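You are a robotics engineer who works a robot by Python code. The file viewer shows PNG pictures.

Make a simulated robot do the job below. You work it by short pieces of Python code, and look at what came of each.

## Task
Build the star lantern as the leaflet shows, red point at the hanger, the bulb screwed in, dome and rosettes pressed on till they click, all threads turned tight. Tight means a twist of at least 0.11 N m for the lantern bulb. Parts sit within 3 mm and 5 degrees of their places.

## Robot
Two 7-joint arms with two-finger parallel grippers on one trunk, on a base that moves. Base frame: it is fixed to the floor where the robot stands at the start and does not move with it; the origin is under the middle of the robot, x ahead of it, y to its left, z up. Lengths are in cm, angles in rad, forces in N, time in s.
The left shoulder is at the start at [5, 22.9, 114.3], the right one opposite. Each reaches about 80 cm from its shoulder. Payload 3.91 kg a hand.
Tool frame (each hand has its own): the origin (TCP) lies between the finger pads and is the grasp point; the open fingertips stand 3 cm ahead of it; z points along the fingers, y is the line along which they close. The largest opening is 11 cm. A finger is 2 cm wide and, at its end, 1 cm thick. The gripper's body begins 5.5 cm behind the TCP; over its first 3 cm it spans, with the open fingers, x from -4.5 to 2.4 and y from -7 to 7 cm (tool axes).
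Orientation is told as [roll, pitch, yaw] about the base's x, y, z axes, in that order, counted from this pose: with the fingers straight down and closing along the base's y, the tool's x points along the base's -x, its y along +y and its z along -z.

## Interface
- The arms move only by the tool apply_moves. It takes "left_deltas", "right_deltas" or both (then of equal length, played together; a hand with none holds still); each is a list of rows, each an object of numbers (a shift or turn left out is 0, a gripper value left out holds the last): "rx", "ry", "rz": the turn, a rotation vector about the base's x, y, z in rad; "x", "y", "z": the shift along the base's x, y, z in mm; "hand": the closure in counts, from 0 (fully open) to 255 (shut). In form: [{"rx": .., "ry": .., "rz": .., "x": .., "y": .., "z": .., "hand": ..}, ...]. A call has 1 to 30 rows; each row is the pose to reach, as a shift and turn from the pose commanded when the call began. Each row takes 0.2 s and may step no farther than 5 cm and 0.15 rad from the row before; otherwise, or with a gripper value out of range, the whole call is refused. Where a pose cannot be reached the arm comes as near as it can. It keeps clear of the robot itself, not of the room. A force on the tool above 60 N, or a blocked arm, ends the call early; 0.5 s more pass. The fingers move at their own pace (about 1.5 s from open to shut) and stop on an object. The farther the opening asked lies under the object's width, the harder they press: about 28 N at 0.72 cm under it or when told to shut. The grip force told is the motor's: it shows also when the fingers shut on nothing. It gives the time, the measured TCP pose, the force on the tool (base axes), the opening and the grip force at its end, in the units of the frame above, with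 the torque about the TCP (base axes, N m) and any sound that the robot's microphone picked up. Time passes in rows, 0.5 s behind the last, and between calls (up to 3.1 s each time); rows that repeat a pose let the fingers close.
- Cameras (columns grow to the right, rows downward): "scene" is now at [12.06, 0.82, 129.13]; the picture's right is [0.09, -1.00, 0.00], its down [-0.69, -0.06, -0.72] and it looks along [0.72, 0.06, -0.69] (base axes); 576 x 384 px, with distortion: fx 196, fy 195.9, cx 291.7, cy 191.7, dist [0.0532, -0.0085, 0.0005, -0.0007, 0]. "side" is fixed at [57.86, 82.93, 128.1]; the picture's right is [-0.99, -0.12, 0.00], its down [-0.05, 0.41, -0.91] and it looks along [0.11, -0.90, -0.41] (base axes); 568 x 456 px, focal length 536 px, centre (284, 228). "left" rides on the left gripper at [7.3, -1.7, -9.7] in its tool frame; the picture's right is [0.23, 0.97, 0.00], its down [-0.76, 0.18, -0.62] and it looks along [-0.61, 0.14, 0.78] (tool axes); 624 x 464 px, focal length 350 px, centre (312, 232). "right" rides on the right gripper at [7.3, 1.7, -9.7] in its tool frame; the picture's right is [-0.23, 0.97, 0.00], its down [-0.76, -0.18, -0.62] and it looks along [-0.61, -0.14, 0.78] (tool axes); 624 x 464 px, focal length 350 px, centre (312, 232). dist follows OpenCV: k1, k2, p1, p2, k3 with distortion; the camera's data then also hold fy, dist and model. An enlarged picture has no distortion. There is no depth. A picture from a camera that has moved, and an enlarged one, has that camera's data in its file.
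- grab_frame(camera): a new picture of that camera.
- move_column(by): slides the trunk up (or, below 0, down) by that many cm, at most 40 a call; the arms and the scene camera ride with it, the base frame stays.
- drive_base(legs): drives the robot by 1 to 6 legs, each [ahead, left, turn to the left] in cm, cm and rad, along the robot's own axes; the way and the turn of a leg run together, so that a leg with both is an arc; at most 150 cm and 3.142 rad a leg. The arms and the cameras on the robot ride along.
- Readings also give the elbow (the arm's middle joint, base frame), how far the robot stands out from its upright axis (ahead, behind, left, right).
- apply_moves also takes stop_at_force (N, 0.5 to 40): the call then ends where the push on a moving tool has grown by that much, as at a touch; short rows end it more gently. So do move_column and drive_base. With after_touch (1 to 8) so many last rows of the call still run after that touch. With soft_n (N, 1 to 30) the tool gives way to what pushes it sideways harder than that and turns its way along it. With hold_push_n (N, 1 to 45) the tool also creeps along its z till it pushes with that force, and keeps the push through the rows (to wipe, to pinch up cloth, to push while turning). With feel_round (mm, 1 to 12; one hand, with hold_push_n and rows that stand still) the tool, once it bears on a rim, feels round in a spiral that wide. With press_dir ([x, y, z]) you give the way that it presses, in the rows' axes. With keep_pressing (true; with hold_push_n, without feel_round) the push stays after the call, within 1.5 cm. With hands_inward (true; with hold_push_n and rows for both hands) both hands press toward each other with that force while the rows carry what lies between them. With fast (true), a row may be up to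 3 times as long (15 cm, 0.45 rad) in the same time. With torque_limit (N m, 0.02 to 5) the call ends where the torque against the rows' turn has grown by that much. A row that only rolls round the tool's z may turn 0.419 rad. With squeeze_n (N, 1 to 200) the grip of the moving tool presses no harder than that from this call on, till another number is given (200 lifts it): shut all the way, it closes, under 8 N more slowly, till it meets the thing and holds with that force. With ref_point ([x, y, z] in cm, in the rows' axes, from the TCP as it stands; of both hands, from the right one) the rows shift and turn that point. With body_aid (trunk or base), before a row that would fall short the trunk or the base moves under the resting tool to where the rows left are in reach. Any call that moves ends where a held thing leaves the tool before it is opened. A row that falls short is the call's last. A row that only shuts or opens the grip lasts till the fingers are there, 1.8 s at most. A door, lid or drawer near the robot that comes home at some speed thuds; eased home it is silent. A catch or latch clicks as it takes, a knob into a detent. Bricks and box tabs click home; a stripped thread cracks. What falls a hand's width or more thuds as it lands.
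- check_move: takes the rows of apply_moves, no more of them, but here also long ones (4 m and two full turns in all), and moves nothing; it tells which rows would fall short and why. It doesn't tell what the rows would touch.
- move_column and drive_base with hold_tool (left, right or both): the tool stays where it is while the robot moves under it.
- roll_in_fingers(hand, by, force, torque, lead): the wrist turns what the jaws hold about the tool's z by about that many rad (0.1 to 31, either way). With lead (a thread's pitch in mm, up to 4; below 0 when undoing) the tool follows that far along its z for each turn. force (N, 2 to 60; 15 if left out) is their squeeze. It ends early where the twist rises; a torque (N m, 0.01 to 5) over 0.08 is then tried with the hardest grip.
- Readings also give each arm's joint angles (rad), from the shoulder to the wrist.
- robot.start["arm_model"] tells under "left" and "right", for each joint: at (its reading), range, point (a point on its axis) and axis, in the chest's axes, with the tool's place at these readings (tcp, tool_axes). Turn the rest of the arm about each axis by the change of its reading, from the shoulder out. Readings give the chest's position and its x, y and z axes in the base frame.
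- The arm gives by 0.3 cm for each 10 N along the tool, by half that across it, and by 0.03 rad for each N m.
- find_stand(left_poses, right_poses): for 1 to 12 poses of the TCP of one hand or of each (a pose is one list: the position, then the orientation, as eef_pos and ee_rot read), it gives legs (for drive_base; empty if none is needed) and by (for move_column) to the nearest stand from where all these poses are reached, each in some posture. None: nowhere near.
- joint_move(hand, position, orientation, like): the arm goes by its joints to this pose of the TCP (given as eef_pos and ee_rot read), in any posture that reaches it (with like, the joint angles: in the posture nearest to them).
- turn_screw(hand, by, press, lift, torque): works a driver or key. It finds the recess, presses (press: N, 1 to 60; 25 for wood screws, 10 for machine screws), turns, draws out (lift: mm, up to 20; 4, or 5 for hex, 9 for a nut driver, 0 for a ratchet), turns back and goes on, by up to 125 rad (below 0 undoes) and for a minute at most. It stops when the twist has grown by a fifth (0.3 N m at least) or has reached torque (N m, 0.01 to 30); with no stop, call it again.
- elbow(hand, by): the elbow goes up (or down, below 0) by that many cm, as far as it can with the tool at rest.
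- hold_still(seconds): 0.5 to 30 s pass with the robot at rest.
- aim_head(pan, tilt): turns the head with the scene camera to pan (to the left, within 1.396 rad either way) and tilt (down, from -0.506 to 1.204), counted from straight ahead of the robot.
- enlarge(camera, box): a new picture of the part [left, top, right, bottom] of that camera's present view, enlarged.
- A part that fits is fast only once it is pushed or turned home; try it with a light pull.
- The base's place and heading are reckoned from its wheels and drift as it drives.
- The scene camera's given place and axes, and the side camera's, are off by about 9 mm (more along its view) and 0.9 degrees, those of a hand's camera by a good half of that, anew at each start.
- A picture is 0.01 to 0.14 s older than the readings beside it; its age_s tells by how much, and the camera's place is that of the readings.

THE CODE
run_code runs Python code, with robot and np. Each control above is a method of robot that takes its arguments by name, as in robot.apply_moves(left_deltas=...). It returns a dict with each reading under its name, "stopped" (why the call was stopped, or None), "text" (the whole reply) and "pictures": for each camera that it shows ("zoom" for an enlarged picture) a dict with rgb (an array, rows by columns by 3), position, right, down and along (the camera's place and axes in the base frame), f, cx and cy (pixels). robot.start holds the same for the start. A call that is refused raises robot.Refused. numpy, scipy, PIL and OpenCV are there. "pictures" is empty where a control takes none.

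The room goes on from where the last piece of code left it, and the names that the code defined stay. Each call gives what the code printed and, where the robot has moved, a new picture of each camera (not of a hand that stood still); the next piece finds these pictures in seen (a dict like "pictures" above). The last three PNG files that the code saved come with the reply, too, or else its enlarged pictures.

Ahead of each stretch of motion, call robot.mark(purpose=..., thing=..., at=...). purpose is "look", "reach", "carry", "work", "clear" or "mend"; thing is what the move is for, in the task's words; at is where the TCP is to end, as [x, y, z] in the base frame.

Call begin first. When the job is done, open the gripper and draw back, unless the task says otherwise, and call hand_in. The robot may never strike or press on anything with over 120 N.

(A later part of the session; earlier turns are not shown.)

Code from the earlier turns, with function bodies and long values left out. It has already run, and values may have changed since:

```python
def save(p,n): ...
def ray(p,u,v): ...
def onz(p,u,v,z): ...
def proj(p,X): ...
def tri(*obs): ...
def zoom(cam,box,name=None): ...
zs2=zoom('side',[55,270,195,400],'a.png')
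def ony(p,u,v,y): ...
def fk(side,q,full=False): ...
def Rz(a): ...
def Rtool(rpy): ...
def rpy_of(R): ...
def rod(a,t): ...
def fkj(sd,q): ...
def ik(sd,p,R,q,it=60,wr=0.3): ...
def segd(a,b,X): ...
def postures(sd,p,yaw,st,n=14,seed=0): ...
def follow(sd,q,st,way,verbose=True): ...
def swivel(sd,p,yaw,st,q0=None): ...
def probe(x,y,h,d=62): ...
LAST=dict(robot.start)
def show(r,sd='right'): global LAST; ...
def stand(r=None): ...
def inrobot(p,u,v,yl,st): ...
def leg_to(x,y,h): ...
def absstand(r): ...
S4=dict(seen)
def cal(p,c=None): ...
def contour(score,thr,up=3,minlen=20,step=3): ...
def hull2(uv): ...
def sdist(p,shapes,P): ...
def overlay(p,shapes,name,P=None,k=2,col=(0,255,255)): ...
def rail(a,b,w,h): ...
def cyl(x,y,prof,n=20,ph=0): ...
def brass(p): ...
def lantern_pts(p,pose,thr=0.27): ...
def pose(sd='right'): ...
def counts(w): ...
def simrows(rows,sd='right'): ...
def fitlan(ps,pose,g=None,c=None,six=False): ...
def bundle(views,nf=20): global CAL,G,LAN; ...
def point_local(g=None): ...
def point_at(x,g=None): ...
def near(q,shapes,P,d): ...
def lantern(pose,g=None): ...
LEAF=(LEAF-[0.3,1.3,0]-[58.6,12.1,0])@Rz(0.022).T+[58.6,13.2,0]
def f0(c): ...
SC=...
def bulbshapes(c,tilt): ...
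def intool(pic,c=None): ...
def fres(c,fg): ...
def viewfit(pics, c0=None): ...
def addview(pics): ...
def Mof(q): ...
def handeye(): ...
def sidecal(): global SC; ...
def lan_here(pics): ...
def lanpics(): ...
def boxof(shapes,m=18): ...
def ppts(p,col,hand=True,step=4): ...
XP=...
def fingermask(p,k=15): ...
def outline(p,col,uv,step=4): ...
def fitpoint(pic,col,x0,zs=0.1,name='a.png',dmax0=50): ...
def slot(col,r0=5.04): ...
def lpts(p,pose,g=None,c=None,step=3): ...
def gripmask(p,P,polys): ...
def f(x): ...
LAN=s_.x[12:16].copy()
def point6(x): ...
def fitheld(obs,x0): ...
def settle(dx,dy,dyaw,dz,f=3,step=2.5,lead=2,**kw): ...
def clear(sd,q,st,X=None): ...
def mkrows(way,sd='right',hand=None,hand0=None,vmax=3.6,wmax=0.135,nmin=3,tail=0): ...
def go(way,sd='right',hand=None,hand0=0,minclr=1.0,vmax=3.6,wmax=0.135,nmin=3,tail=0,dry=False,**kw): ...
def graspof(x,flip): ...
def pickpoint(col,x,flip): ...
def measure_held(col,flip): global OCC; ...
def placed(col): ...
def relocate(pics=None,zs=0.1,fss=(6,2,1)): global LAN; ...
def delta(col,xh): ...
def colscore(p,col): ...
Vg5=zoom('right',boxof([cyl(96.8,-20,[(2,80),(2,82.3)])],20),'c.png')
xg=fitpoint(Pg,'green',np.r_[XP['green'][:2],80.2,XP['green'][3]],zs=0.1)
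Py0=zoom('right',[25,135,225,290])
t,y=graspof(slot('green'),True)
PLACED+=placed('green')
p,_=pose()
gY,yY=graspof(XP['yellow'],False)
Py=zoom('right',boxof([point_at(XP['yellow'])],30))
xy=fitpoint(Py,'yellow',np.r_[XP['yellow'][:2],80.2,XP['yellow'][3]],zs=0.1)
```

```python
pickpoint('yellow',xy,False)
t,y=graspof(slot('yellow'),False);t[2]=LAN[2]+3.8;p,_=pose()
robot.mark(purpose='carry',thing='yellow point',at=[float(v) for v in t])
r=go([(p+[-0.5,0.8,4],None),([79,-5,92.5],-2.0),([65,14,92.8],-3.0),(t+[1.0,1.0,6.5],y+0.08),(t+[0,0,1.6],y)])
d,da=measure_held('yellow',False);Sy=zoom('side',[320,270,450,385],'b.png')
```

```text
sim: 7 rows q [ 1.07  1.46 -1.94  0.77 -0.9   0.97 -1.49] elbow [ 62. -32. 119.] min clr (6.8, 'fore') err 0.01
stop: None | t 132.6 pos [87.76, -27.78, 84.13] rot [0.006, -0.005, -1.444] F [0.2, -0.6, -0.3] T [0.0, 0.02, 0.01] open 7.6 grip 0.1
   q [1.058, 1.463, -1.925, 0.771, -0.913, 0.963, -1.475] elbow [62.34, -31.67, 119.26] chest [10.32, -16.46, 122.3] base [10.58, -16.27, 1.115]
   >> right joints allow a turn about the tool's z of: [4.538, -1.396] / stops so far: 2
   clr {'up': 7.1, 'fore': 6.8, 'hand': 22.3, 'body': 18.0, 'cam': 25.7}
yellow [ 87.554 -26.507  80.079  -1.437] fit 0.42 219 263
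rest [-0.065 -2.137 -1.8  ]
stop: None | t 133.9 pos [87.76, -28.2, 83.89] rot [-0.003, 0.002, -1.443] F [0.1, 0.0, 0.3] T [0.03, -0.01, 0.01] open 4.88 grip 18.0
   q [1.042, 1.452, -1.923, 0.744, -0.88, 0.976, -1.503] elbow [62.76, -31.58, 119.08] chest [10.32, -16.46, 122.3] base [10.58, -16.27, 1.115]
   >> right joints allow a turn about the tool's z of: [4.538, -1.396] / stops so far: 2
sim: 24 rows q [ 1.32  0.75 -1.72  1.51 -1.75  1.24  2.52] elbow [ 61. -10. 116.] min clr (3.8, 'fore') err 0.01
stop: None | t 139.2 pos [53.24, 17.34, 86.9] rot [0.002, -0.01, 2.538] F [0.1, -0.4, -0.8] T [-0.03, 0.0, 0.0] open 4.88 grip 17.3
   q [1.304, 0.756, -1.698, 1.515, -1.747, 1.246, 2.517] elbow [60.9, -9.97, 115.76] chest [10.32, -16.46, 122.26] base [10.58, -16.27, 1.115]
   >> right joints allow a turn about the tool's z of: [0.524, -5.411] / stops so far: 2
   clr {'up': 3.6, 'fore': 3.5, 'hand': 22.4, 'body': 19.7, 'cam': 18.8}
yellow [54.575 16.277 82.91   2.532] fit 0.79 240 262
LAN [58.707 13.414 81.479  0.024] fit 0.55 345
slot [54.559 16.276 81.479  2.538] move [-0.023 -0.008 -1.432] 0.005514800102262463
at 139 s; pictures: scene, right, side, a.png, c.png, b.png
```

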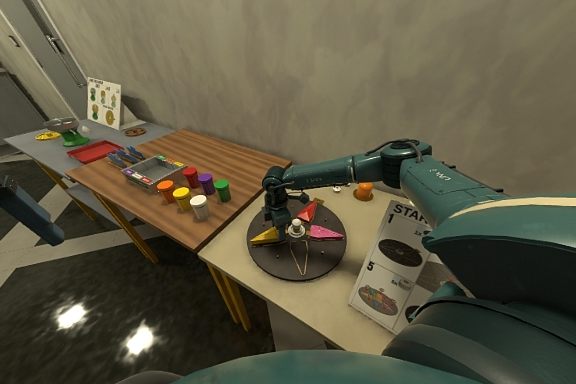

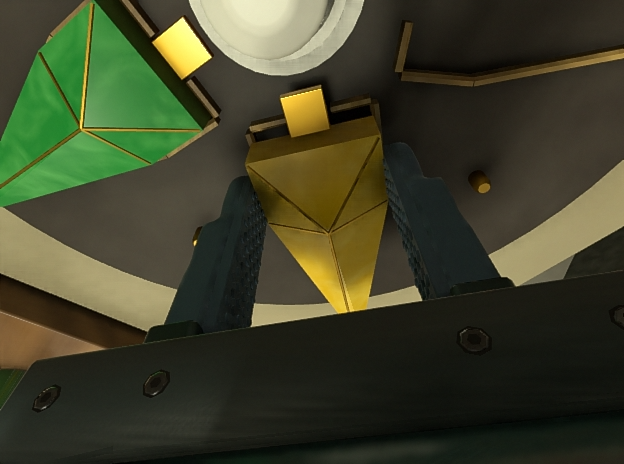

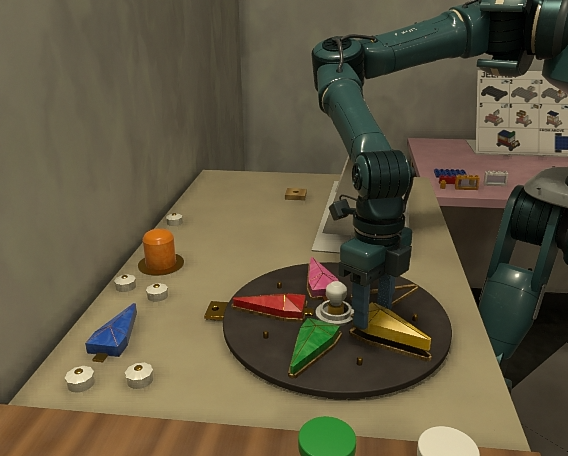

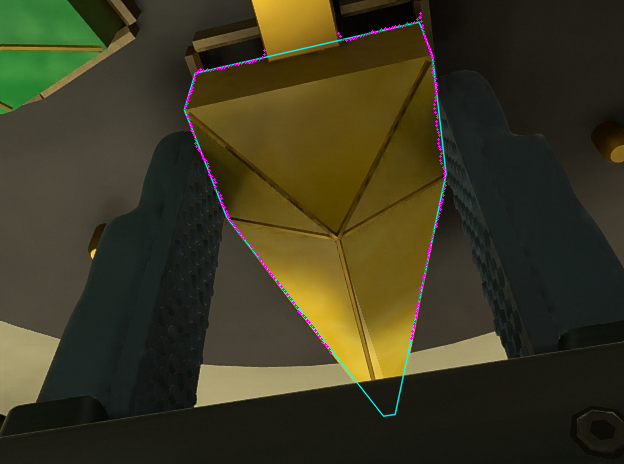

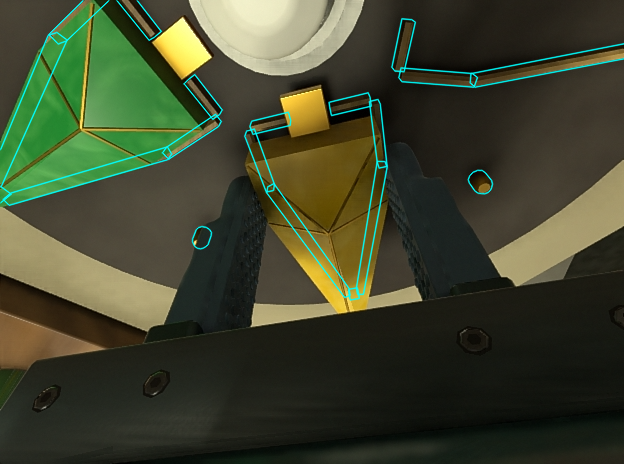

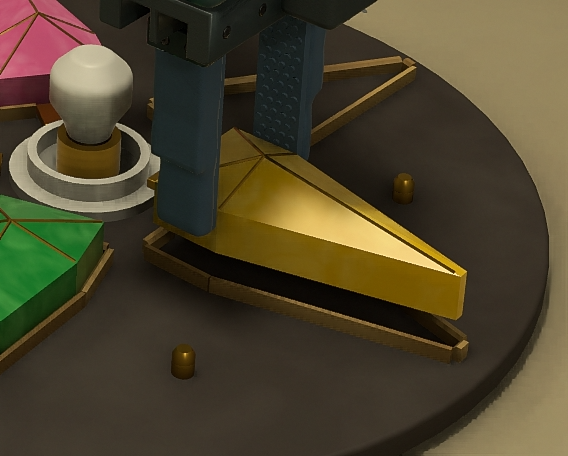

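```python
r=settle(0.0,-0.02,0.004,1.75)
zoom('right',[200,60,450,320],'a.png');Sy=zoom('side',[320,270,450,385],'b.png')
print(clear('right',np.array(LAST['right_joint angles']),stand())[0])
```

```text
stop: stopped in row 7 (right hand): the force on the tool changed by as much as was asked; the commanded pose now lies on the row's line, as far along as the tool got | t 141.2 pos [53.16, 17.25, 85.5] rot [0.002, -0.008, 2.54] F [1.0, 1.0, 0.3] T [-0.03, -0.05, 0.02] open 4.88 grip 17.7
   q [1.278, 0.742, -1.703, 1.489, -1.763, 1.22, 2.512] elbow [60.69, -9.89, 114.97] chest [10.31, -16.46, 122.25] base [10.58, -16.27, 1.115]
   >> right joints allow a turn about the tool's z of: [0.524, -5.411] / stops so far: 2 / stopped in row 7 (right hand): the force on the tool changed by as much as was asked; the commanded pose now lies on the row's line, as far along as the tool got
{'up': np.float64(2.917324152584584), 'fore': np.float64(2.894927574340019), 'hand': np.float64(22.44034765061901), 'body': np.float64(19.54088885447034), 'cam': np.float64(18.86885216310404)}
at 141 s; pictures: scene, right, side, a.png, b.png
```

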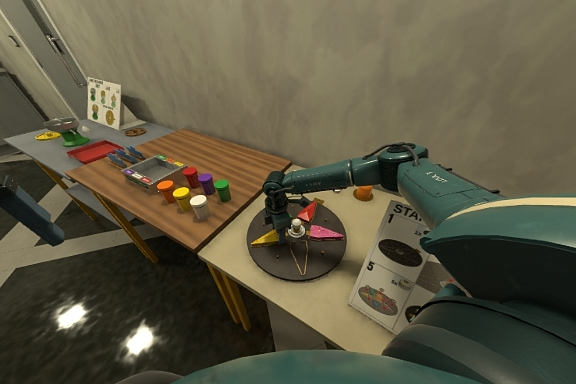

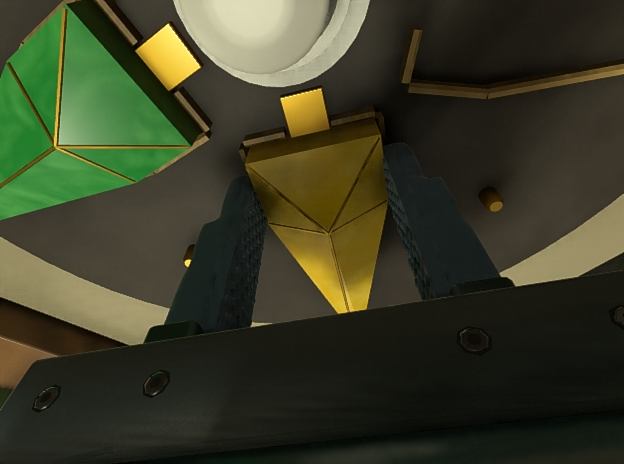

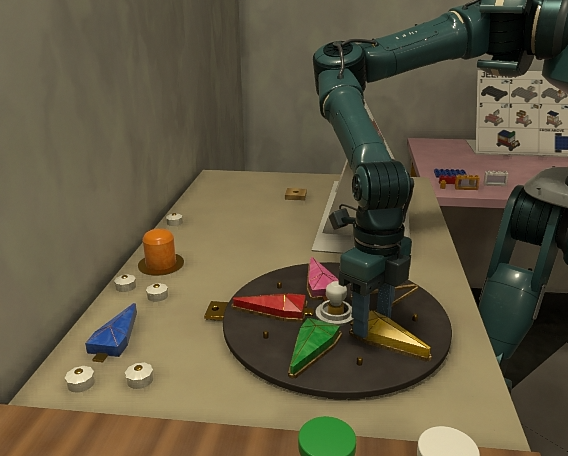

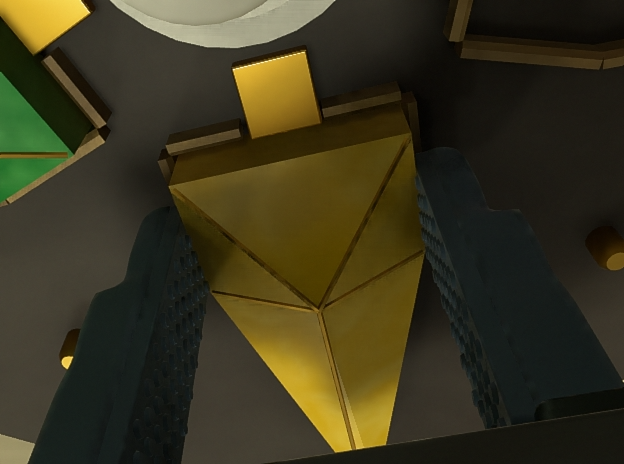

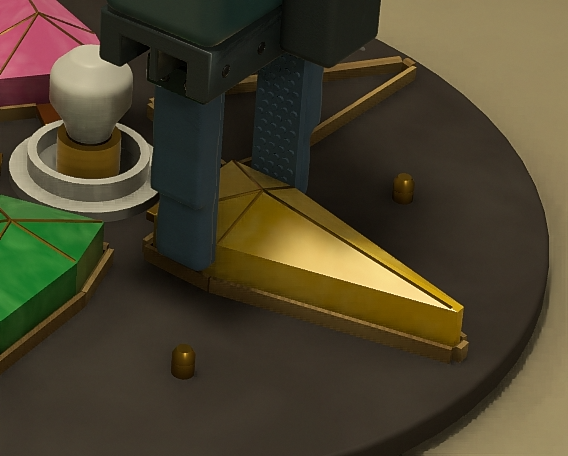

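```python
PLACED+=placed('yellow')
q4=cal(S4['right']);sS=cal(seen['side'],SC)
ROS={}
for k,a,b in [('r1',(92,239),(125,276)),('r2',(120,229),(157,285)),('r3',(204,292),(78,370)),('r4',(218,273),(139,367))]:
    ROS[k]=onz(q4,*a,82.3);print(k,ROS[k],tri((q4,*a),(sS,*b)))
ROS['r5']=onz(cal(Vg5),303,293,82.3);print(ROS['r5'])
print('dome',tri((q4,44,215),(sS,159,235)))
z2=cal(zs2,SC);a=onz(z2,318,117,81.9);b=(onz(z2,258,267,81.9)+onz(z2,145,257,81.9))/2;XP['blue']=np.r_[b[:2],80.2,np.arctan2(*(a-b)[1::-1])];print('blue',XP['blue'],np.linalg.norm(a-b))
print('edge',onz(q4,427,165,80.2),onz(q4,312,0,80.2))
gB,yB=graspof(XP['blue'],False);tB,ytB=graspof(slot('blue'),False);tB[2]=85.3
st=stand();p,_=pose()
q1=follow('right',np.array(LAST['right_joint angles']),st,[-3.743,('',p+[0,0,5],-3.7),('',[66,10,95],-2.8),('pre',[80,-4,96],-1.75)])
for stB in [(11,9,1.3,116),(11,14,1.3,117),(10.3,18,1.115,116)]:
    print(stB,'shoulder',Rz(stB[2])@[5,-22.9,0]+[stB[0],stB[1],0])
    q=follow('right',q1,stB,[-1.75+stB[2]-st[2],('',gB+[0,0,5],yB),('B',gB,yB),('',gB+[-2,0,5],yB)])
    for zt in (stB[3],122,126):
        follow('right',q,(*stB[:3],zt),[yB,('',[66,14,94],-2.1),('',tB+[0,0,6],ytB),('place%d'%zt,tB,ytB)])
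```

```text
r1 [95.028  7.484 82.3  ] (array([95.883,  7.529, 81.889]), [0.26, 0.26])
r2 [88.442  9.673 82.3  ] (array([89.149,  9.727, 81.946]), [0.24, 0.24])
r3 [90.132 32.135 82.3  ] (array([91.211, 32.498, 81.872]), [0.44, 0.44])
r4 [82.992 30.13  82.3  ] (array([83.737, 30.432, 81.812]), [0.22, 0.22])
[ 97.024 -20.261  82.3  ]
dome (array([92.586, -1.316, 85.961]), [0.25, 0.25])
blue [91.192 26.477 80.2   -1.597] 11.05975516132558
edge [35.237 37.269 80.2  ] [35.362  4.866 80.2  ]
pre      [ 1.45  1.38 -1.66  1.31 -1.54  1.36 -0.35] elb [ 63. -28. 121.] clr (7.1, 'fore') err 0.00
(11, 9, 1.3, 116) shoulder [34.403  7.692  0.   ]
B        [ 1.2   1.14 -1.64  0.35 -1.24  1.29 -1.07] elb [ 64.  14. 111.] clr (16.3, 'up') err 0.01
         [ 1.31  2.36 -1.76  2.51 -1.73  1.21  0.8 ] elb [ 51. -18. 121.] clr (5.9, 'fore') err 2.27
place116 [ 1.2   2.22 -1.98  2.51 -2.05  0.99  1.03] elb [ 55. -15. 122.] clr (6.3, 'fore') err 1.87
         [ 1.28  2.25 -2.03  2.51 -2.05  1.04  1.  ] elb [ 54. -16. 126.] clr (10.0, 'fore') err 0.18
place122 [ 1.35  2.09 -2.29  2.39 -2.26  0.91  1.16] elb [ 57. -13. 124.] clr (7.1, 'fore') err 0.00
place126 [ 1.33  1.92 -2.42  2.29 -2.39  0.78  1.34] elb [ 60.  -9. 127.] clr (8.9, 'fore') err 0.00
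(11, 14, 1.3, 117) shoulder [34.403 12.692  0.   ]
B        [ 1.17  1.31 -1.72  0.56 -1.15  1.21 -1.07] elb [ 65.  14. 113.] clr (17.8, 'up') err 0.00
         [ 1.23  2.57 -1.86  2.51 -1.76  1.07  0.59] elb [ 46. -15. 125.] clr (9.1, 'fore') err 1.86
place117 [ 1.28  2.44 -2.14  2.5  -2.09  0.95  0.81] elb [ 49. -14. 122.] clr (8.9, 'fore') err 1.41
place122 [ 1.4   2.33 -2.36  2.39 -2.25  0.9   0.9 ] elb [ 52. -13. 124.] clr (8.8, 'fore') err 0.00
place126 [ 1.43  2.18 -2.52  2.28 -2.38  0.78  1.06] elb [ 55. -11. 127.] clr (9.5, 'fore') err 0.00
(10.3, 18, 1.115, 116) shoulder [33.063 12.409  0.   ]
B        [ 1.24  1.03 -1.62  0.32 -1.31  1.31 -1.17] elb [ 63.  16. 110.] clr (18.9, 'up') err 0.01
         [ 1.39  2.42 -1.79  2.51 -1.75  1.27  0.56] elb [ 43. -17. 120.] clr (7.3, 'fore') err 1.06
place116 [ 1.39  2.32 -2.06  2.48 -2.01  1.1   0.69] elb [ 46. -16. 119.] clr (8.9, 'fore') err 0.68
place122 [ 1.36  2.13 -2.27  2.35 -2.2   0.9   0.86] elb [ 51. -13. 124.] clr (9.1, 'fore') err 0.00
place126 [ 1.32  1.96 -2.39  2.25 -2.33  0.75  1.05] elb [ 55. -10. 127.] clr (9.9, 'fore') err 0.00
at 141 s; pictures: none, as the robot has not moved
```

```python
p,_=pose()
robot.mark(purpose='clear',thing='yellow point',at=[float(v) for v in p+[0,0,5]])
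r=show(robot.apply_moves(right_deltas=[dict(hand=counts(6.2))]))
LAN_A=np.array([58.72,13.36,81.55,0.024]);LEAF_A=LEAF.copy();SC_A=SC.copy()
robot.mark(purpose='reach',thing='blue point',at=[float(v) for v in gB])
r=go([(p+[0,0,5],None),([66,9,96],-2.85),([86.5,-10,97],-1.6)],hand=counts(7.6),hand0=3)
Sy2=zoom('side',[225,245,450,390],'b.png')
l=leg_to(10.3,20,1.115);print(l)
r=show(robot.drive_base(legs=[l]))
```

```text
stop: None | t 141.7 pos [53.16, 17.25, 85.49] rot [0.002, -0.008, 2.54] F [0.9, -0.5, 0.1] T [-0.02, -0.01, -0.01] open 6.21 grip 0.1
   q [1.278, 0.742, -1.703, 1.491, -1.763, 1.22, 2.512] elbow [60.69, -9.89, 114.97] chest [10.32, -16.46, 122.25] base [10.58, -16.27, 1.115]
   >> right joints allow a turn about the tool's z of: [0.524, -5.411] / stops so far: 2
sim: 19 rows q [ 1.45  1.39 -1.65  1.04 -1.49  1.4  -0.79] elbow [ 63. -29. 121.] min clr (3.6, 'fore') err 0.00
stop: None | t 146.0 pos [86.64, -9.85, 96.98] rot [-0.009, 0.006, -1.603] F [0.3, 1.1, -0.5] T [0.0, 0.02, 0.04] open 7.61 grip 0.0
   q [1.408, 1.384, -1.59, 1.012, -1.492, 1.403, -0.803] elbow [63.44, -28.58, 120.91] chest [10.37, -16.5, 122.04] base [10.58, -16.27, 1.115]
   >> right joints allow a turn about the tool's z of: [3.665, -2.094] / stops so far: 2
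   clr {'up': 8.7, 'fore': 9.5, 'hand': 21.3, 'body': 16.9, 'cam': 26.8}
[32.44, 16.22, 0.0]
stop: None | t 148.6 pos [86.05, 25.52, 96.97] rot [-0.005, 0.004, -1.609] F [-0.1, 0.8, -0.6] T [0.0, 0.0, -0.02] open 7.61 grip 0.1
   q [1.408, 1.384, -1.59, 1.014, -1.494, 1.403, -0.799] elbow [62.61, 7.01, 120.6] chest [9.67, 19.64, 122.05] base [9.77, 19.55, 1.109]
   >> stops so far: 2
at 149 s; pictures: scene, right, left, side, b.png
```

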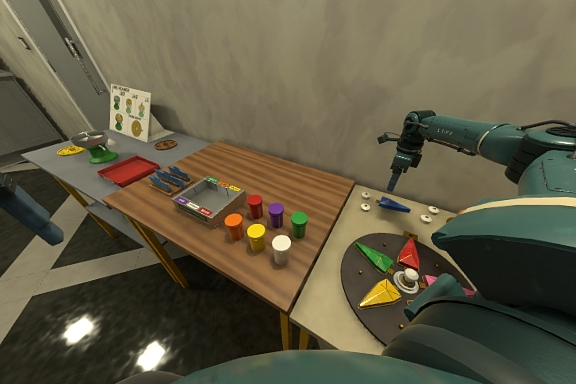

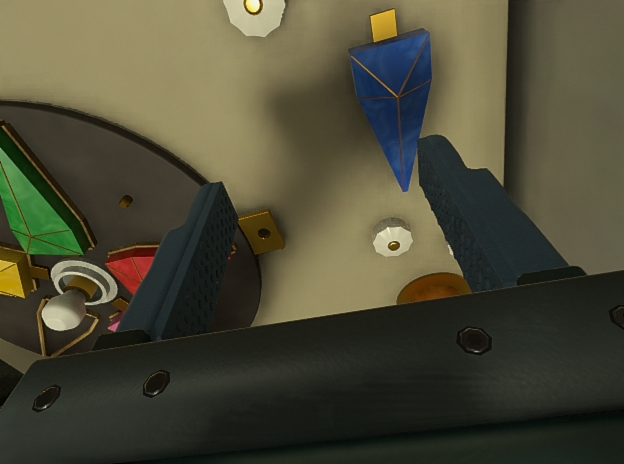

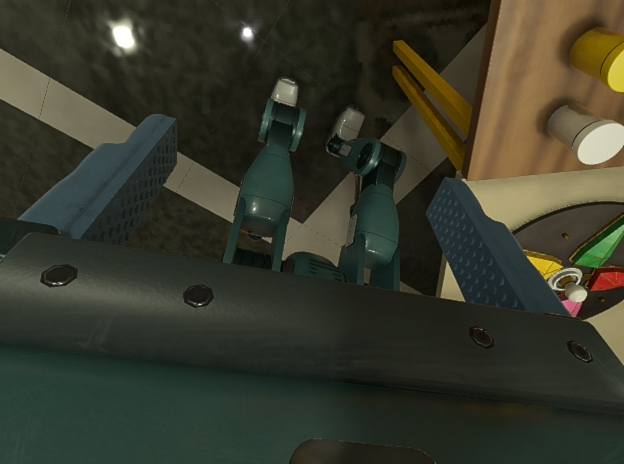

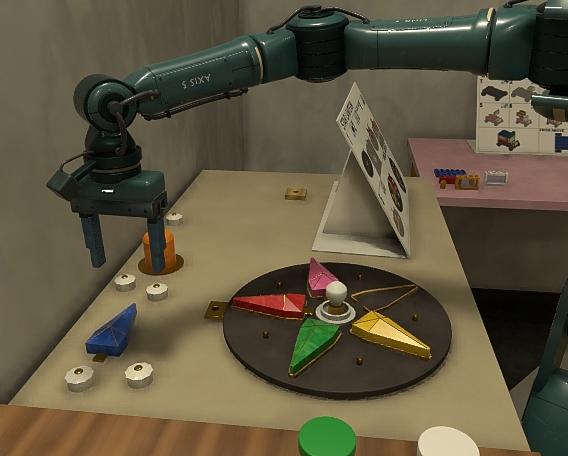

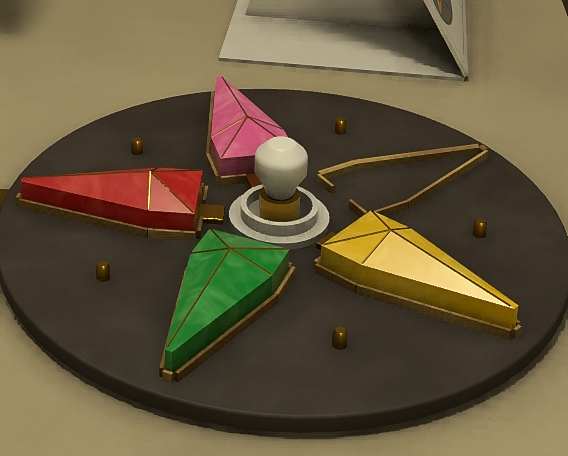

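```python
Vb=seen['right'];Pb=zoom('right',[320,0,460,205]);xb=fitpoint(Pb,'blue',np.r_[XP['blue'][:2],80.12,XP['blue'][3]],zs=0.1,dmax0=90)
Vr2=zoom('right',[345,200,449,278]);qb=cal(Vb)
A=np.array([XP['blue'][:2],[89.1,9.7],[83.6,30.4],LAN_A[:2]+12.18*np.array([np.cos(0.024+np.pi/5),np.sin(0.024+np.pi/5)]),LAN_A[:2]])
B=np.array([xb[:2],onz(qb,394,246,81.9)[:2],onz(qb,253,5,81.9)[:2],onz(qb,126,201,82.0)[:2],onz(qb,64,312,85.5)[:2]]);print(B-A,xb[3]-XP['blue'][3])
LAN=np.r_[LAN_A[:2]+(B-A)[3],81.5,0.024];PLACED=sum([placed(k) for k in ('red','pink','green','yellow')],[]);OCC=PLACED+[cyl(*LAN[:2],[(3,81.6),(1.7,87)])]
pl=[zoom('right',[0,100,290,360])];relocate(pl);overlay(cal(pl[0]),lantern(LAN),'b.png',k=1)
gB,yB=graspof(xb,False);st=stand();print(gB,yB,'shoulder',Rz(st[2])@[5,-22.9,0]+[st[0],st[1],0])
for zt in (114,112,110,108):
    follow('right',np.array(LAST['right_joint angles']),(*st[:3],zt),[-1.609,('',gB+[0,0,4],yB),('B%d'%zt,gB,yB)])
```

```text
blue [91.144 26.935 79.876 -1.596] fit 0.43 205 205
[[-0.048  0.458]
 [ 0.062  0.735]
 [ 0.049  0.929]
 [ 0.079  0.695]
 [-0.129  0.625]] 0.00038925847181126016
LAN [58.717 13.999 81.543  0.023] fit 0.19 49
[91.106 25.435 83.95 ] -1.5963358633348907 shoulder [32.399 13.913  0.   ]
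B114     [ 1.27  1.06 -1.56  0.33 -1.38  1.35 -1.18] elb [ 63.  17. 109.] clr (19.9, 'up') err 0.01
B112     [ 1.32  1.11 -1.56  0.42 -1.42  1.39 -1.14] elb [ 63.  16. 108.] clr (19.0, 'up') err 0.00
B110     [ 1.37  1.14 -1.56  0.47 -1.46  1.42 -1.11] elb [ 63.  15. 107.] clr (18.5, 'up') err 0.00
B108     [ 1.42  1.16 -1.55  0.51 -1.5   1.47 -1.09] elb [ 63.  14. 106.] clr (18.1, 'up') err 0.00
at 149 s; pictures: a.png, b.png
```

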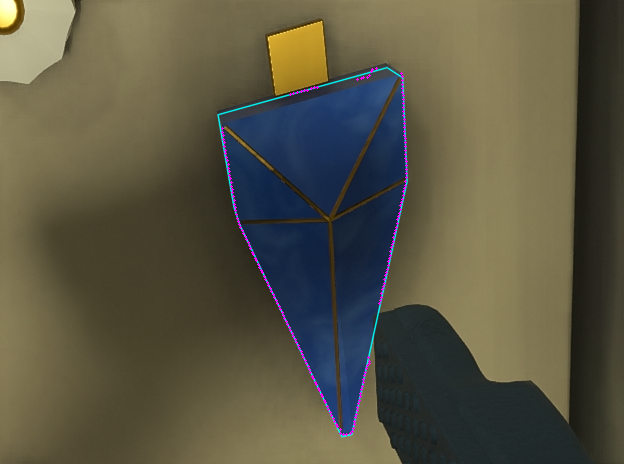

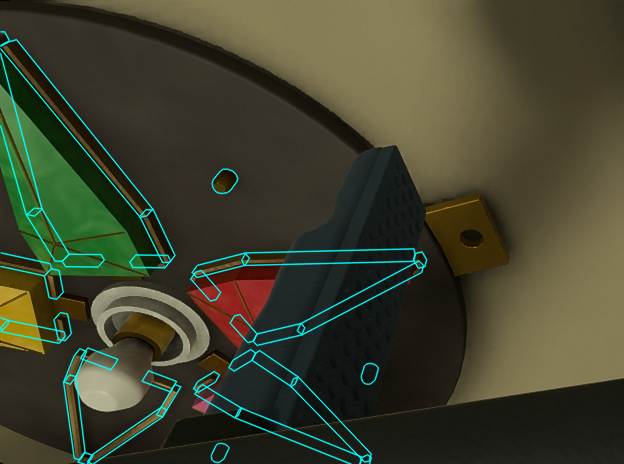

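```python
LEAF=LEAF_A+[0,0.65,0]
robot.mark(purpose='reach',thing='blue point',at=[float(v) for v in gB])
r=go([([90.8,25.5,97.3],yB)],vmax=2.5)
r=show(robot.move_column(by=-9.5))
Pb=zoom('right',boxof([point_at(xb)],30));xb=fitpoint(Pb,'blue',np.r_[xb[:2],80.1,xb[3]],zs=0.1);print(graspof(xb,False))
```

```text
sim: 4 rows q [ 1.42  1.17 -1.58  0.55 -1.47  1.44 -1.06] elbow [ 63.  14. 120.] min clr (16.9, 'up') err 0.01
stop: None | t 150.0 pos [90.98, 25.44, 97.23] rot [0.0, 0.002, -1.603] F [0.8, -0.9, -0.4] T [-0.02, -0.03, -0.04] open 7.61 grip 0.1
   q [1.41, 1.175, -1.569, 0.552, -1.477, 1.438, -1.063] elbow [63.42, 13.5, 120.13] chest [9.67, 19.66, 122.05] base [9.77, 19.59, 1.109]
   >> right joints allow a turn about the tool's z of: [4.014, -1.92] / stops so far: 2
   clr {'up': 21.1, 'fore': 21.6, 'hand': 41.4, 'body': 38.2, 'cam': 51.3}
stop: None | t 151.7 pos [90.93, 25.56, 87.83] rot [0.002, 0.002, -1.603] F [0.7, 0.2, -0.2] T [0.02, -0.02, -0.01] open 7.61 grip 0.0
   q [1.421, 1.175, -1.59, 0.553, -1.464, 1.435, -1.061] elbow [63.51, 13.75, 110.59] chest [9.84, 19.75, 112.61] base [9.77, 19.59, 1.109]
   >> stops so far: 2
blue [91.156 26.987 80.023 -1.594] fit 0.30 236 236
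(array([91.122, 25.487, 83.95 ]), np.float64(-1.5935750831523763))
at 152 s; pictures: scene, right, left, side, a.png
```

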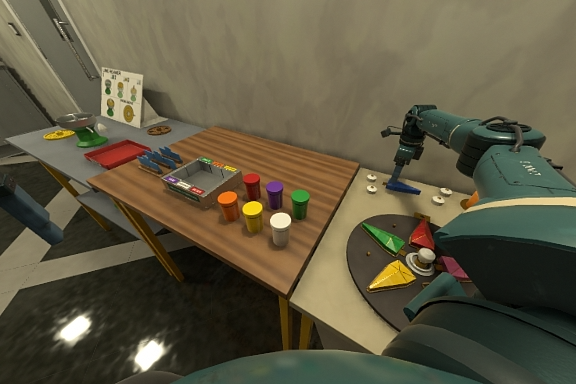

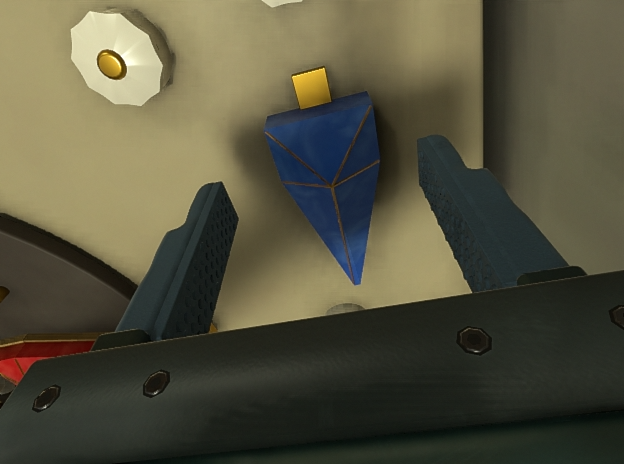

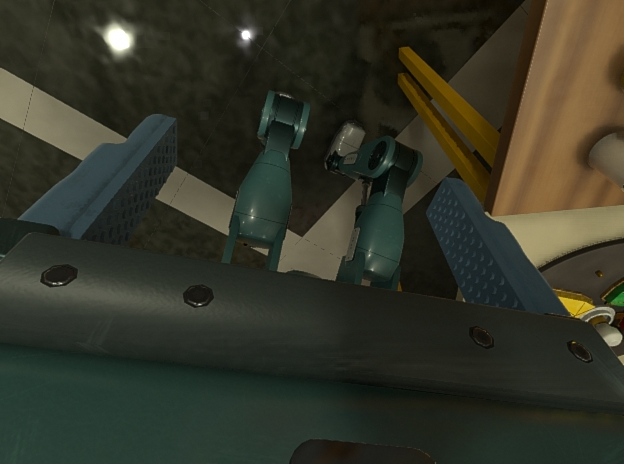

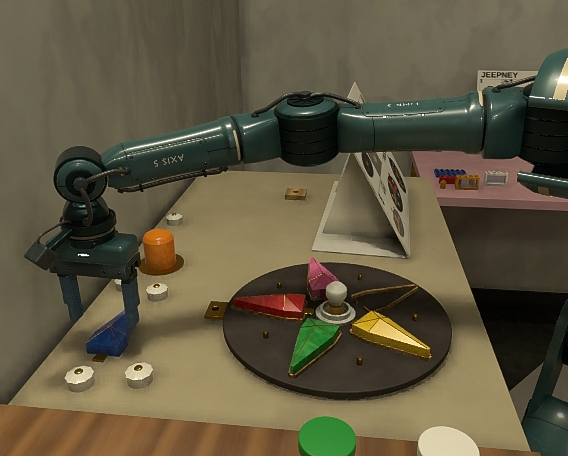

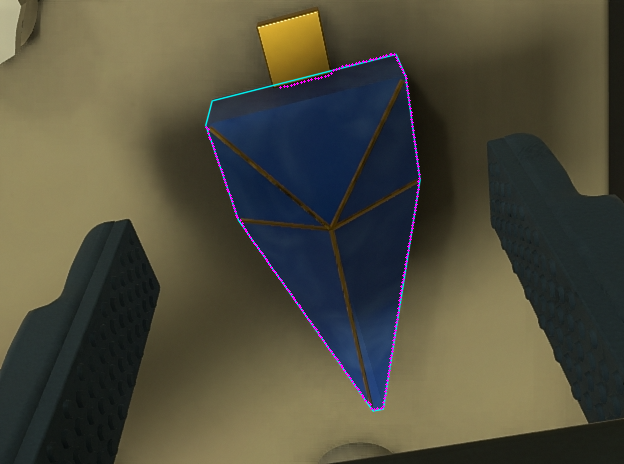

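```python
Vr4=zoom('right',[50,0,200,115])
TZ=80.05
pickpoint('blue',xb,False)
t,y=graspof(slot('blue'),False);t[2]=LAN[2]+3.85
robot.mark(purpose='carry',thing='blue point',at=[float(v) for v in t])
r=show(robot.move_column(by=12))
way=[([70,17,94],-2.05),(t+[1.0,0,7],y+0.03),(t+[0,0,1.7],y)]
go(way,dry=True)
```

```text
sim: 6 rows q [ 1.31  1.1  -1.58  0.42 -1.4   1.37 -1.14] elbow [ 63.  16. 109.] min clr (18.1, 'up') err 0.01
stop: None | t 153.8 pos [91.21, 25.43, 83.6] rot [-0.005, 0.0, -1.593] F [0.1, 0.0, 1.1] T [0.02, 0.0, 0.03] open 7.61 grip 0.0
   q [1.306, 1.077, -1.567, 0.375, -1.398, 1.375, -1.162] elbow [63.27, 15.99, 108.38] chest [9.86, 19.77, 112.61] base [9.77, 19.59, 1.109]
   >> right joints allow a turn about the tool's z of: [4.189, -1.745] / stops so far: 2
   clr {'up': 20.1, 'fore': 20.9, 'hand': 42.0, 'body': 38.7, 'cam': 52.1}
blue [91.232 27.118 80.178 -1.592] fit 0.43 232 237
rest [-0.1    1.888  3.   ]
stop: None | t 155.0 pos [91.05, 25.82, 84.03] rot [-0.006, 0.0, -1.585] F [0.4, -1.0, -0.3] T [-0.02, -0.01, -0.02] open 4.88 grip 18.1
   q [1.314, 1.079, -1.567, 0.379, -1.403, 1.381, -1.164] elbow [62.98, 16.18, 108.24] chest [9.85, 19.77, 112.61] base [9.77, 19.59, 1.109]
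   >> right joints allow a turn about the tool's z of: [4.014, -1.745] / stops so far: 2
stop: None | t 157.1 pos [90.95, 25.59, 95.96] rot [-0.006, 0.0, -1.585] F [0.4, 0.2, -0.8] T [0.07, 0.0, 0.01] open 4.88 grip 17.9
   q [1.316, 1.086, -1.569, 0.394, -1.405, 1.381, -1.155] elbow [63.3, 15.82, 120.51] chest [9.74, 19.67, 124.57] base [9.77, 19.59, 1.109]
   >> stops so far: 2
sim: 14 rows q [ 1.18  2.06 -2.19  2.31 -2.21  0.77  0.93] elbow [ 52. -10. 128.] min clr (10.8, 'body') err 0.00
at 157 s; pictures: scene, right, left, side, 354_zoom.png, 358_zoom.png
```

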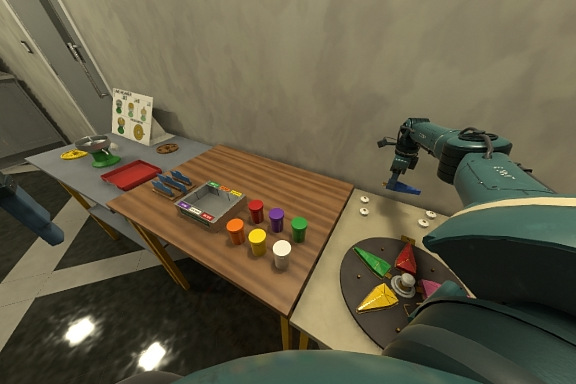

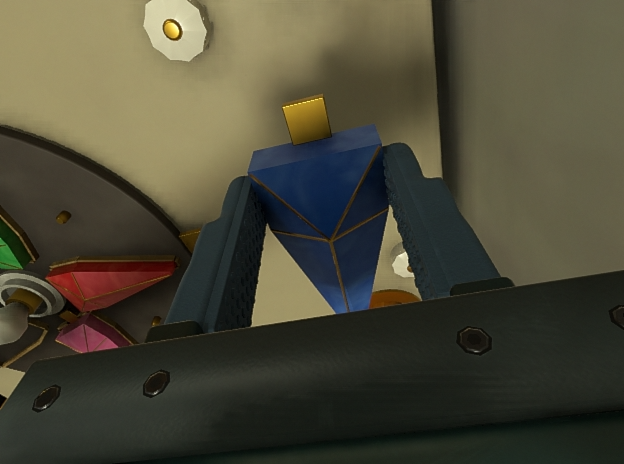

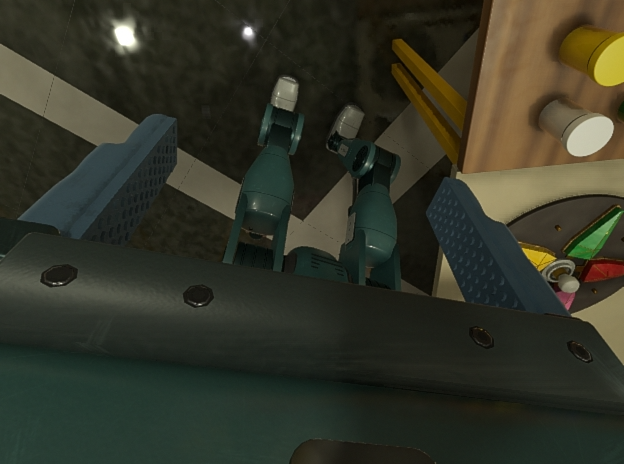

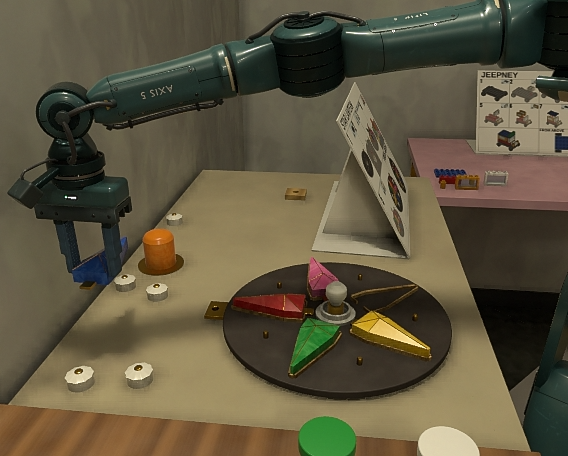

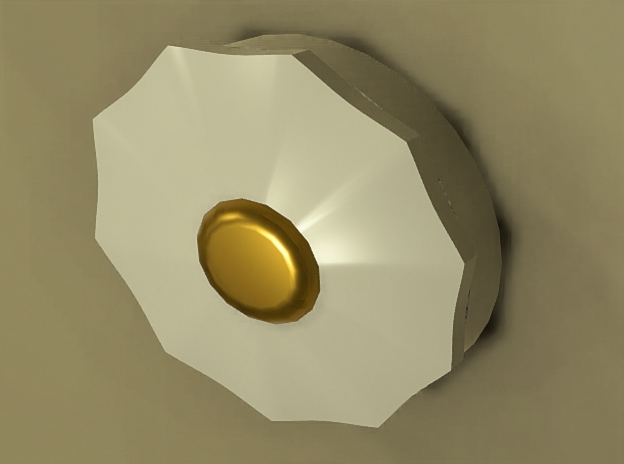

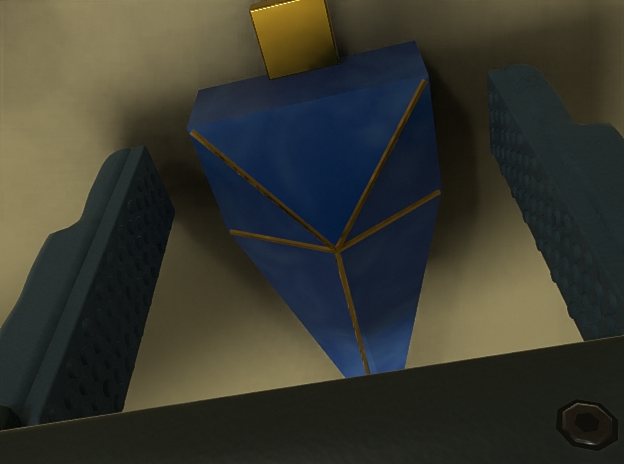

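```python
r=go(way,vmax=3.2)
d,da=measure_held('blue',False);Sy=zoom('side',[320,245,450,360],'b.png')
```

```text
sim: 16 rows q [ 1.19  2.06 -2.19  2.31 -2.21  0.78  0.93] elbow [ 52. -10. 128.] min clr (10.8, 'body') err 0.01
stop: None | t 160.9 pos [53.62, 10.14, 87.16] rot [0.003, 0.002, -2.493] F [0.3, -0.3, -0.1] T [0.04, 0.0, -0.02] open 4.88 grip 17.7
   q [1.18, 2.054, -2.189, 2.313, -2.218, 0.775, 0.939] elbow [52.25, -9.63, 128.5] chest [9.81, 19.62, 124.6] base [9.77, 19.59, 1.109]
   >> right joints allow a turn about the tool's z of: [2.443, -4.887] / stops so far: 2
   clr {'up': 18.0, 'fore': 11.2, 'hand': 14.7, 'body': 10.7, 'cam': 21.0}
blue [54.894 11.041 83.362 -2.493] fit 0.48 156 175
LAN [58.645 13.785 81.504  0.023] fit 0.48 84
slot [54.638 10.729 81.504 -2.49 ] move [-0.254 -0.316 -1.858] 0.0028642605058117887
at 161 s; pictures: scene, right, side, a.png, c.png, b.png
```

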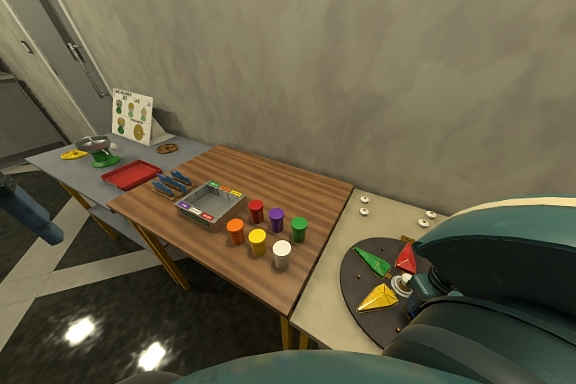

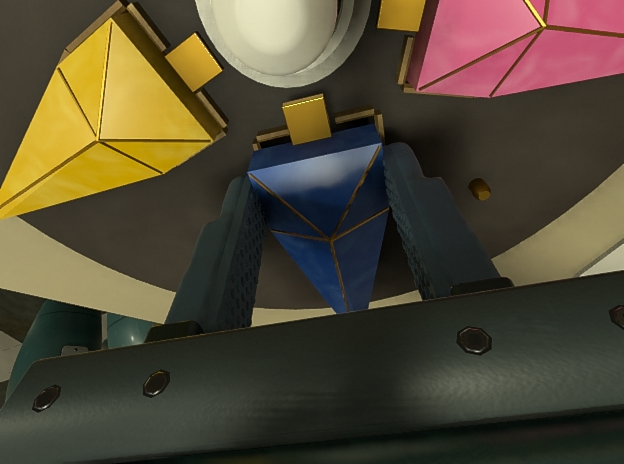

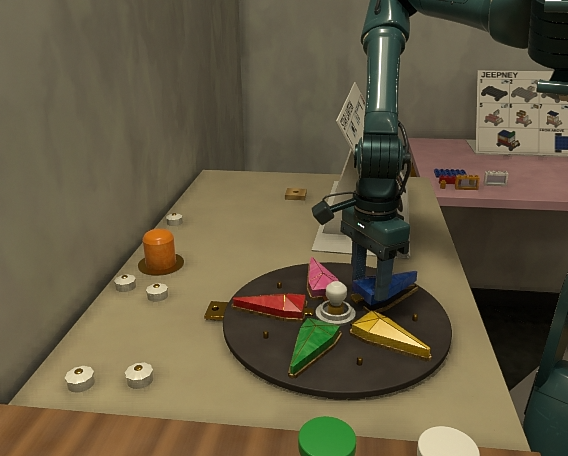

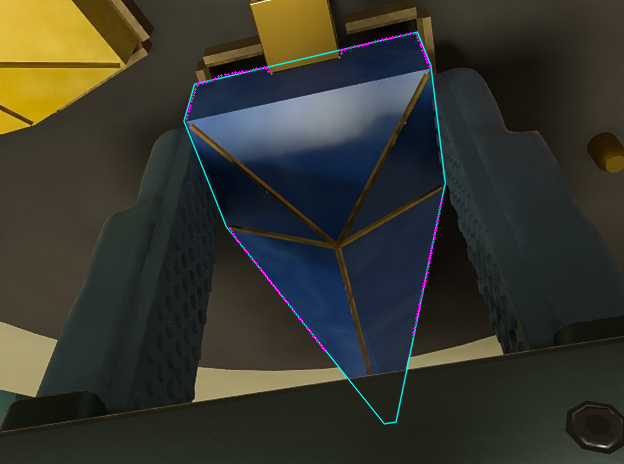

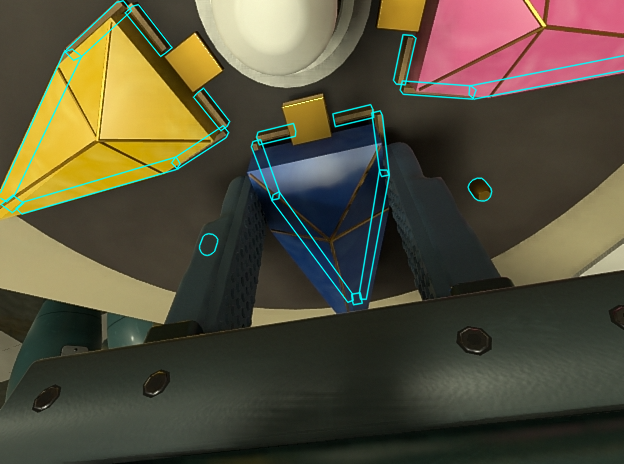

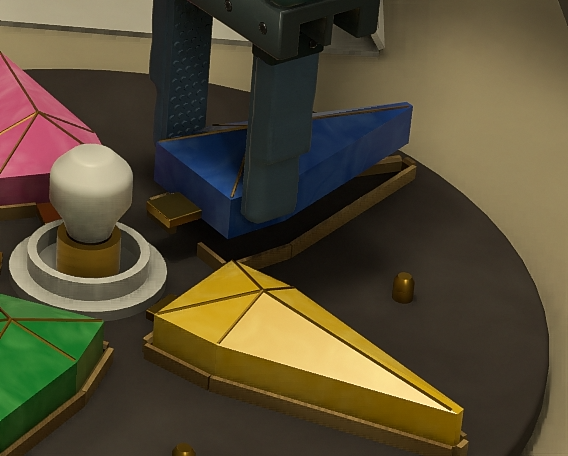

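```python
r=settle(-0.18,-0.25,0.003,2.1)
zoom('right',[200,60,450,320],'a.png');Sy=zoom('side',[320,245,450,360],'b.png')
```

```text
stop: stopped in row 7 (right hand): the force on the tool changed by as much as was asked; the commanded pose now lies on the row's line, as far along as the tool got | t 162.9 pos [53.51, 9.87, 85.96] rot [0.006, 0.001, -2.496] F [-0.2, -0.4, -0.6] T [-0.06, 0.0, 0.1] open 4.88 grip 17.4
   q [1.194, 2.019, -2.239, 2.286, -2.262, 0.749, 0.983] elbow [53.23, -9.4, 127.61] chest [9.81, 19.62, 124.6] base [9.77, 19.59, 1.109]
   >> right joints allow a turn about the tool's z of: [2.443, -4.887] / stops so far: 2 / stopped in row 7 (right hand): the force on the tool changed by as much as was asked; the commanded pose now lies on the row's line, as far along as the tool got
at 163 s; pictures: scene, right, side, a.png, b.png
```

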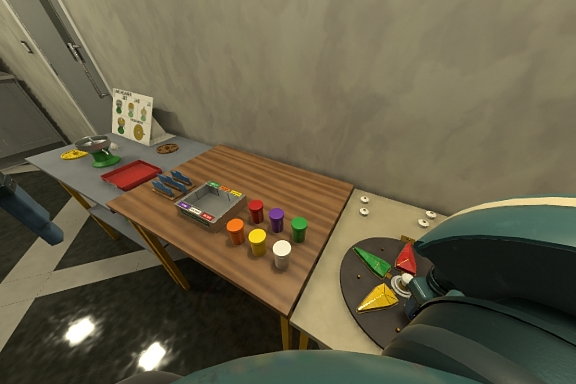

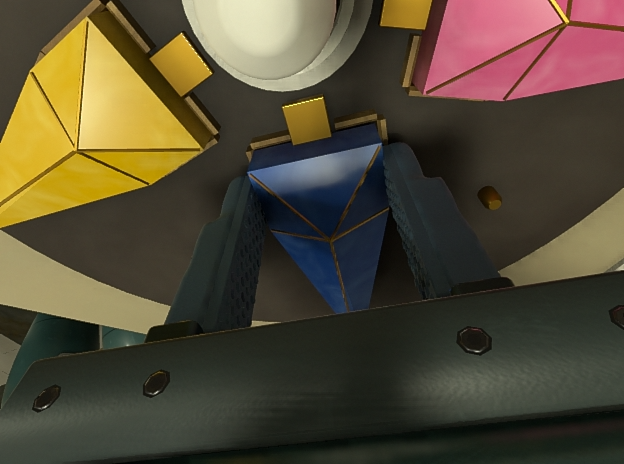

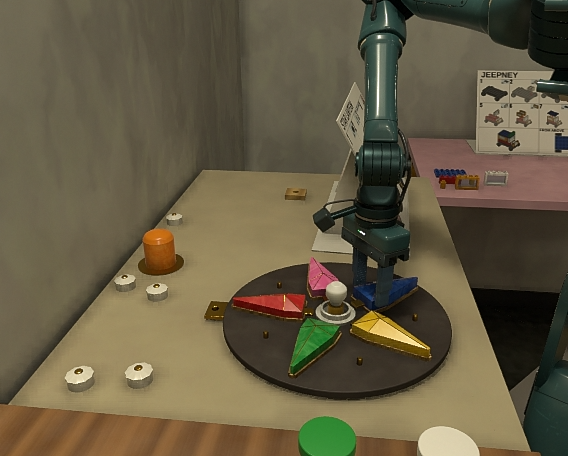

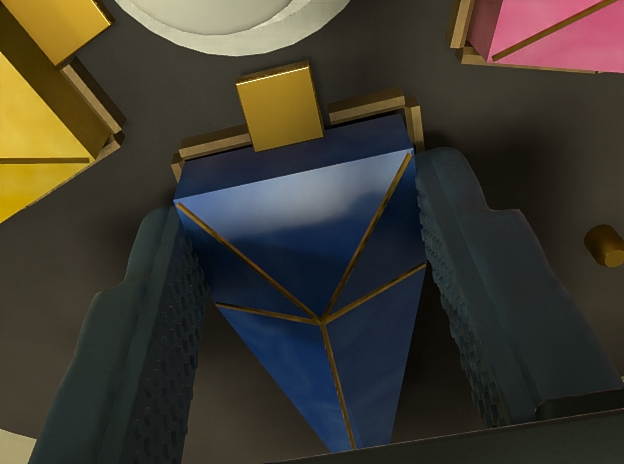

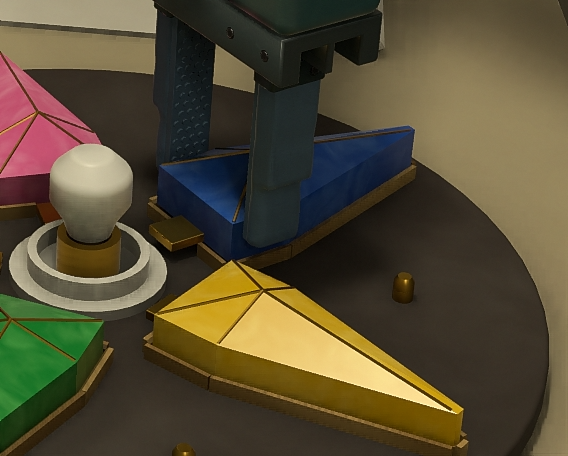

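```python
d,da=measure_held('blue',False)
Hb=zoom('right',[200,60,450,320]);p,R=pose();a=rpy_of(R)[2];x0=np.r_[p[:2]-1.5*np.array([np.cos(a),np.sin(a)]),p[2]-3.8,a]
xh=fitheld([(cal(Hb),{12:(322,322),7:(173,200),6:(413,147),1:(185,161),0:(403,112),8:(214,303),11:(427,263)})],x0);delta('blue',xh)
SL=zoom('side',[215,255,460,400]);OCC.append(cyl(p[0],p[1],[(4,83.5),(6,110)]));sidecal();OCC.pop()
Sz=zoom('side',[340,255,435,331]);overlay(cal(Sz,SC),lantern(LAN)+[point6(xh)],'b.png');overlay(cal(Hb),lantern(LAN),'c.png')
```

```text
blue [54.574 10.891 82.124 -2.493] fit 0.48 144 156
LAN [58.491 13.88  81.51   0.029] fit 0.37 65
slot [54.503 10.798 81.51  -2.484] move [-0.063 -0.102 -0.614] 0.008789953810587559
held [54.572 10.834 82.033 -2.493  0.024  0.008] [-0.4  1.3 -0.2 -0.9  0.8  0.  -0.7  1.3 -0.7  1.2  0.1 -1.5  1.  -1.5  1.2  0.4]
in tool [ 1.424 -0.154  3.927] 0.0031206578621953973 slot [54.503 10.798 81.51  -2.484] move [-0.061 -0.045 -0.523] 0.009071712807010357
at 163 s; pictures: a.png, b.png, c.png
```

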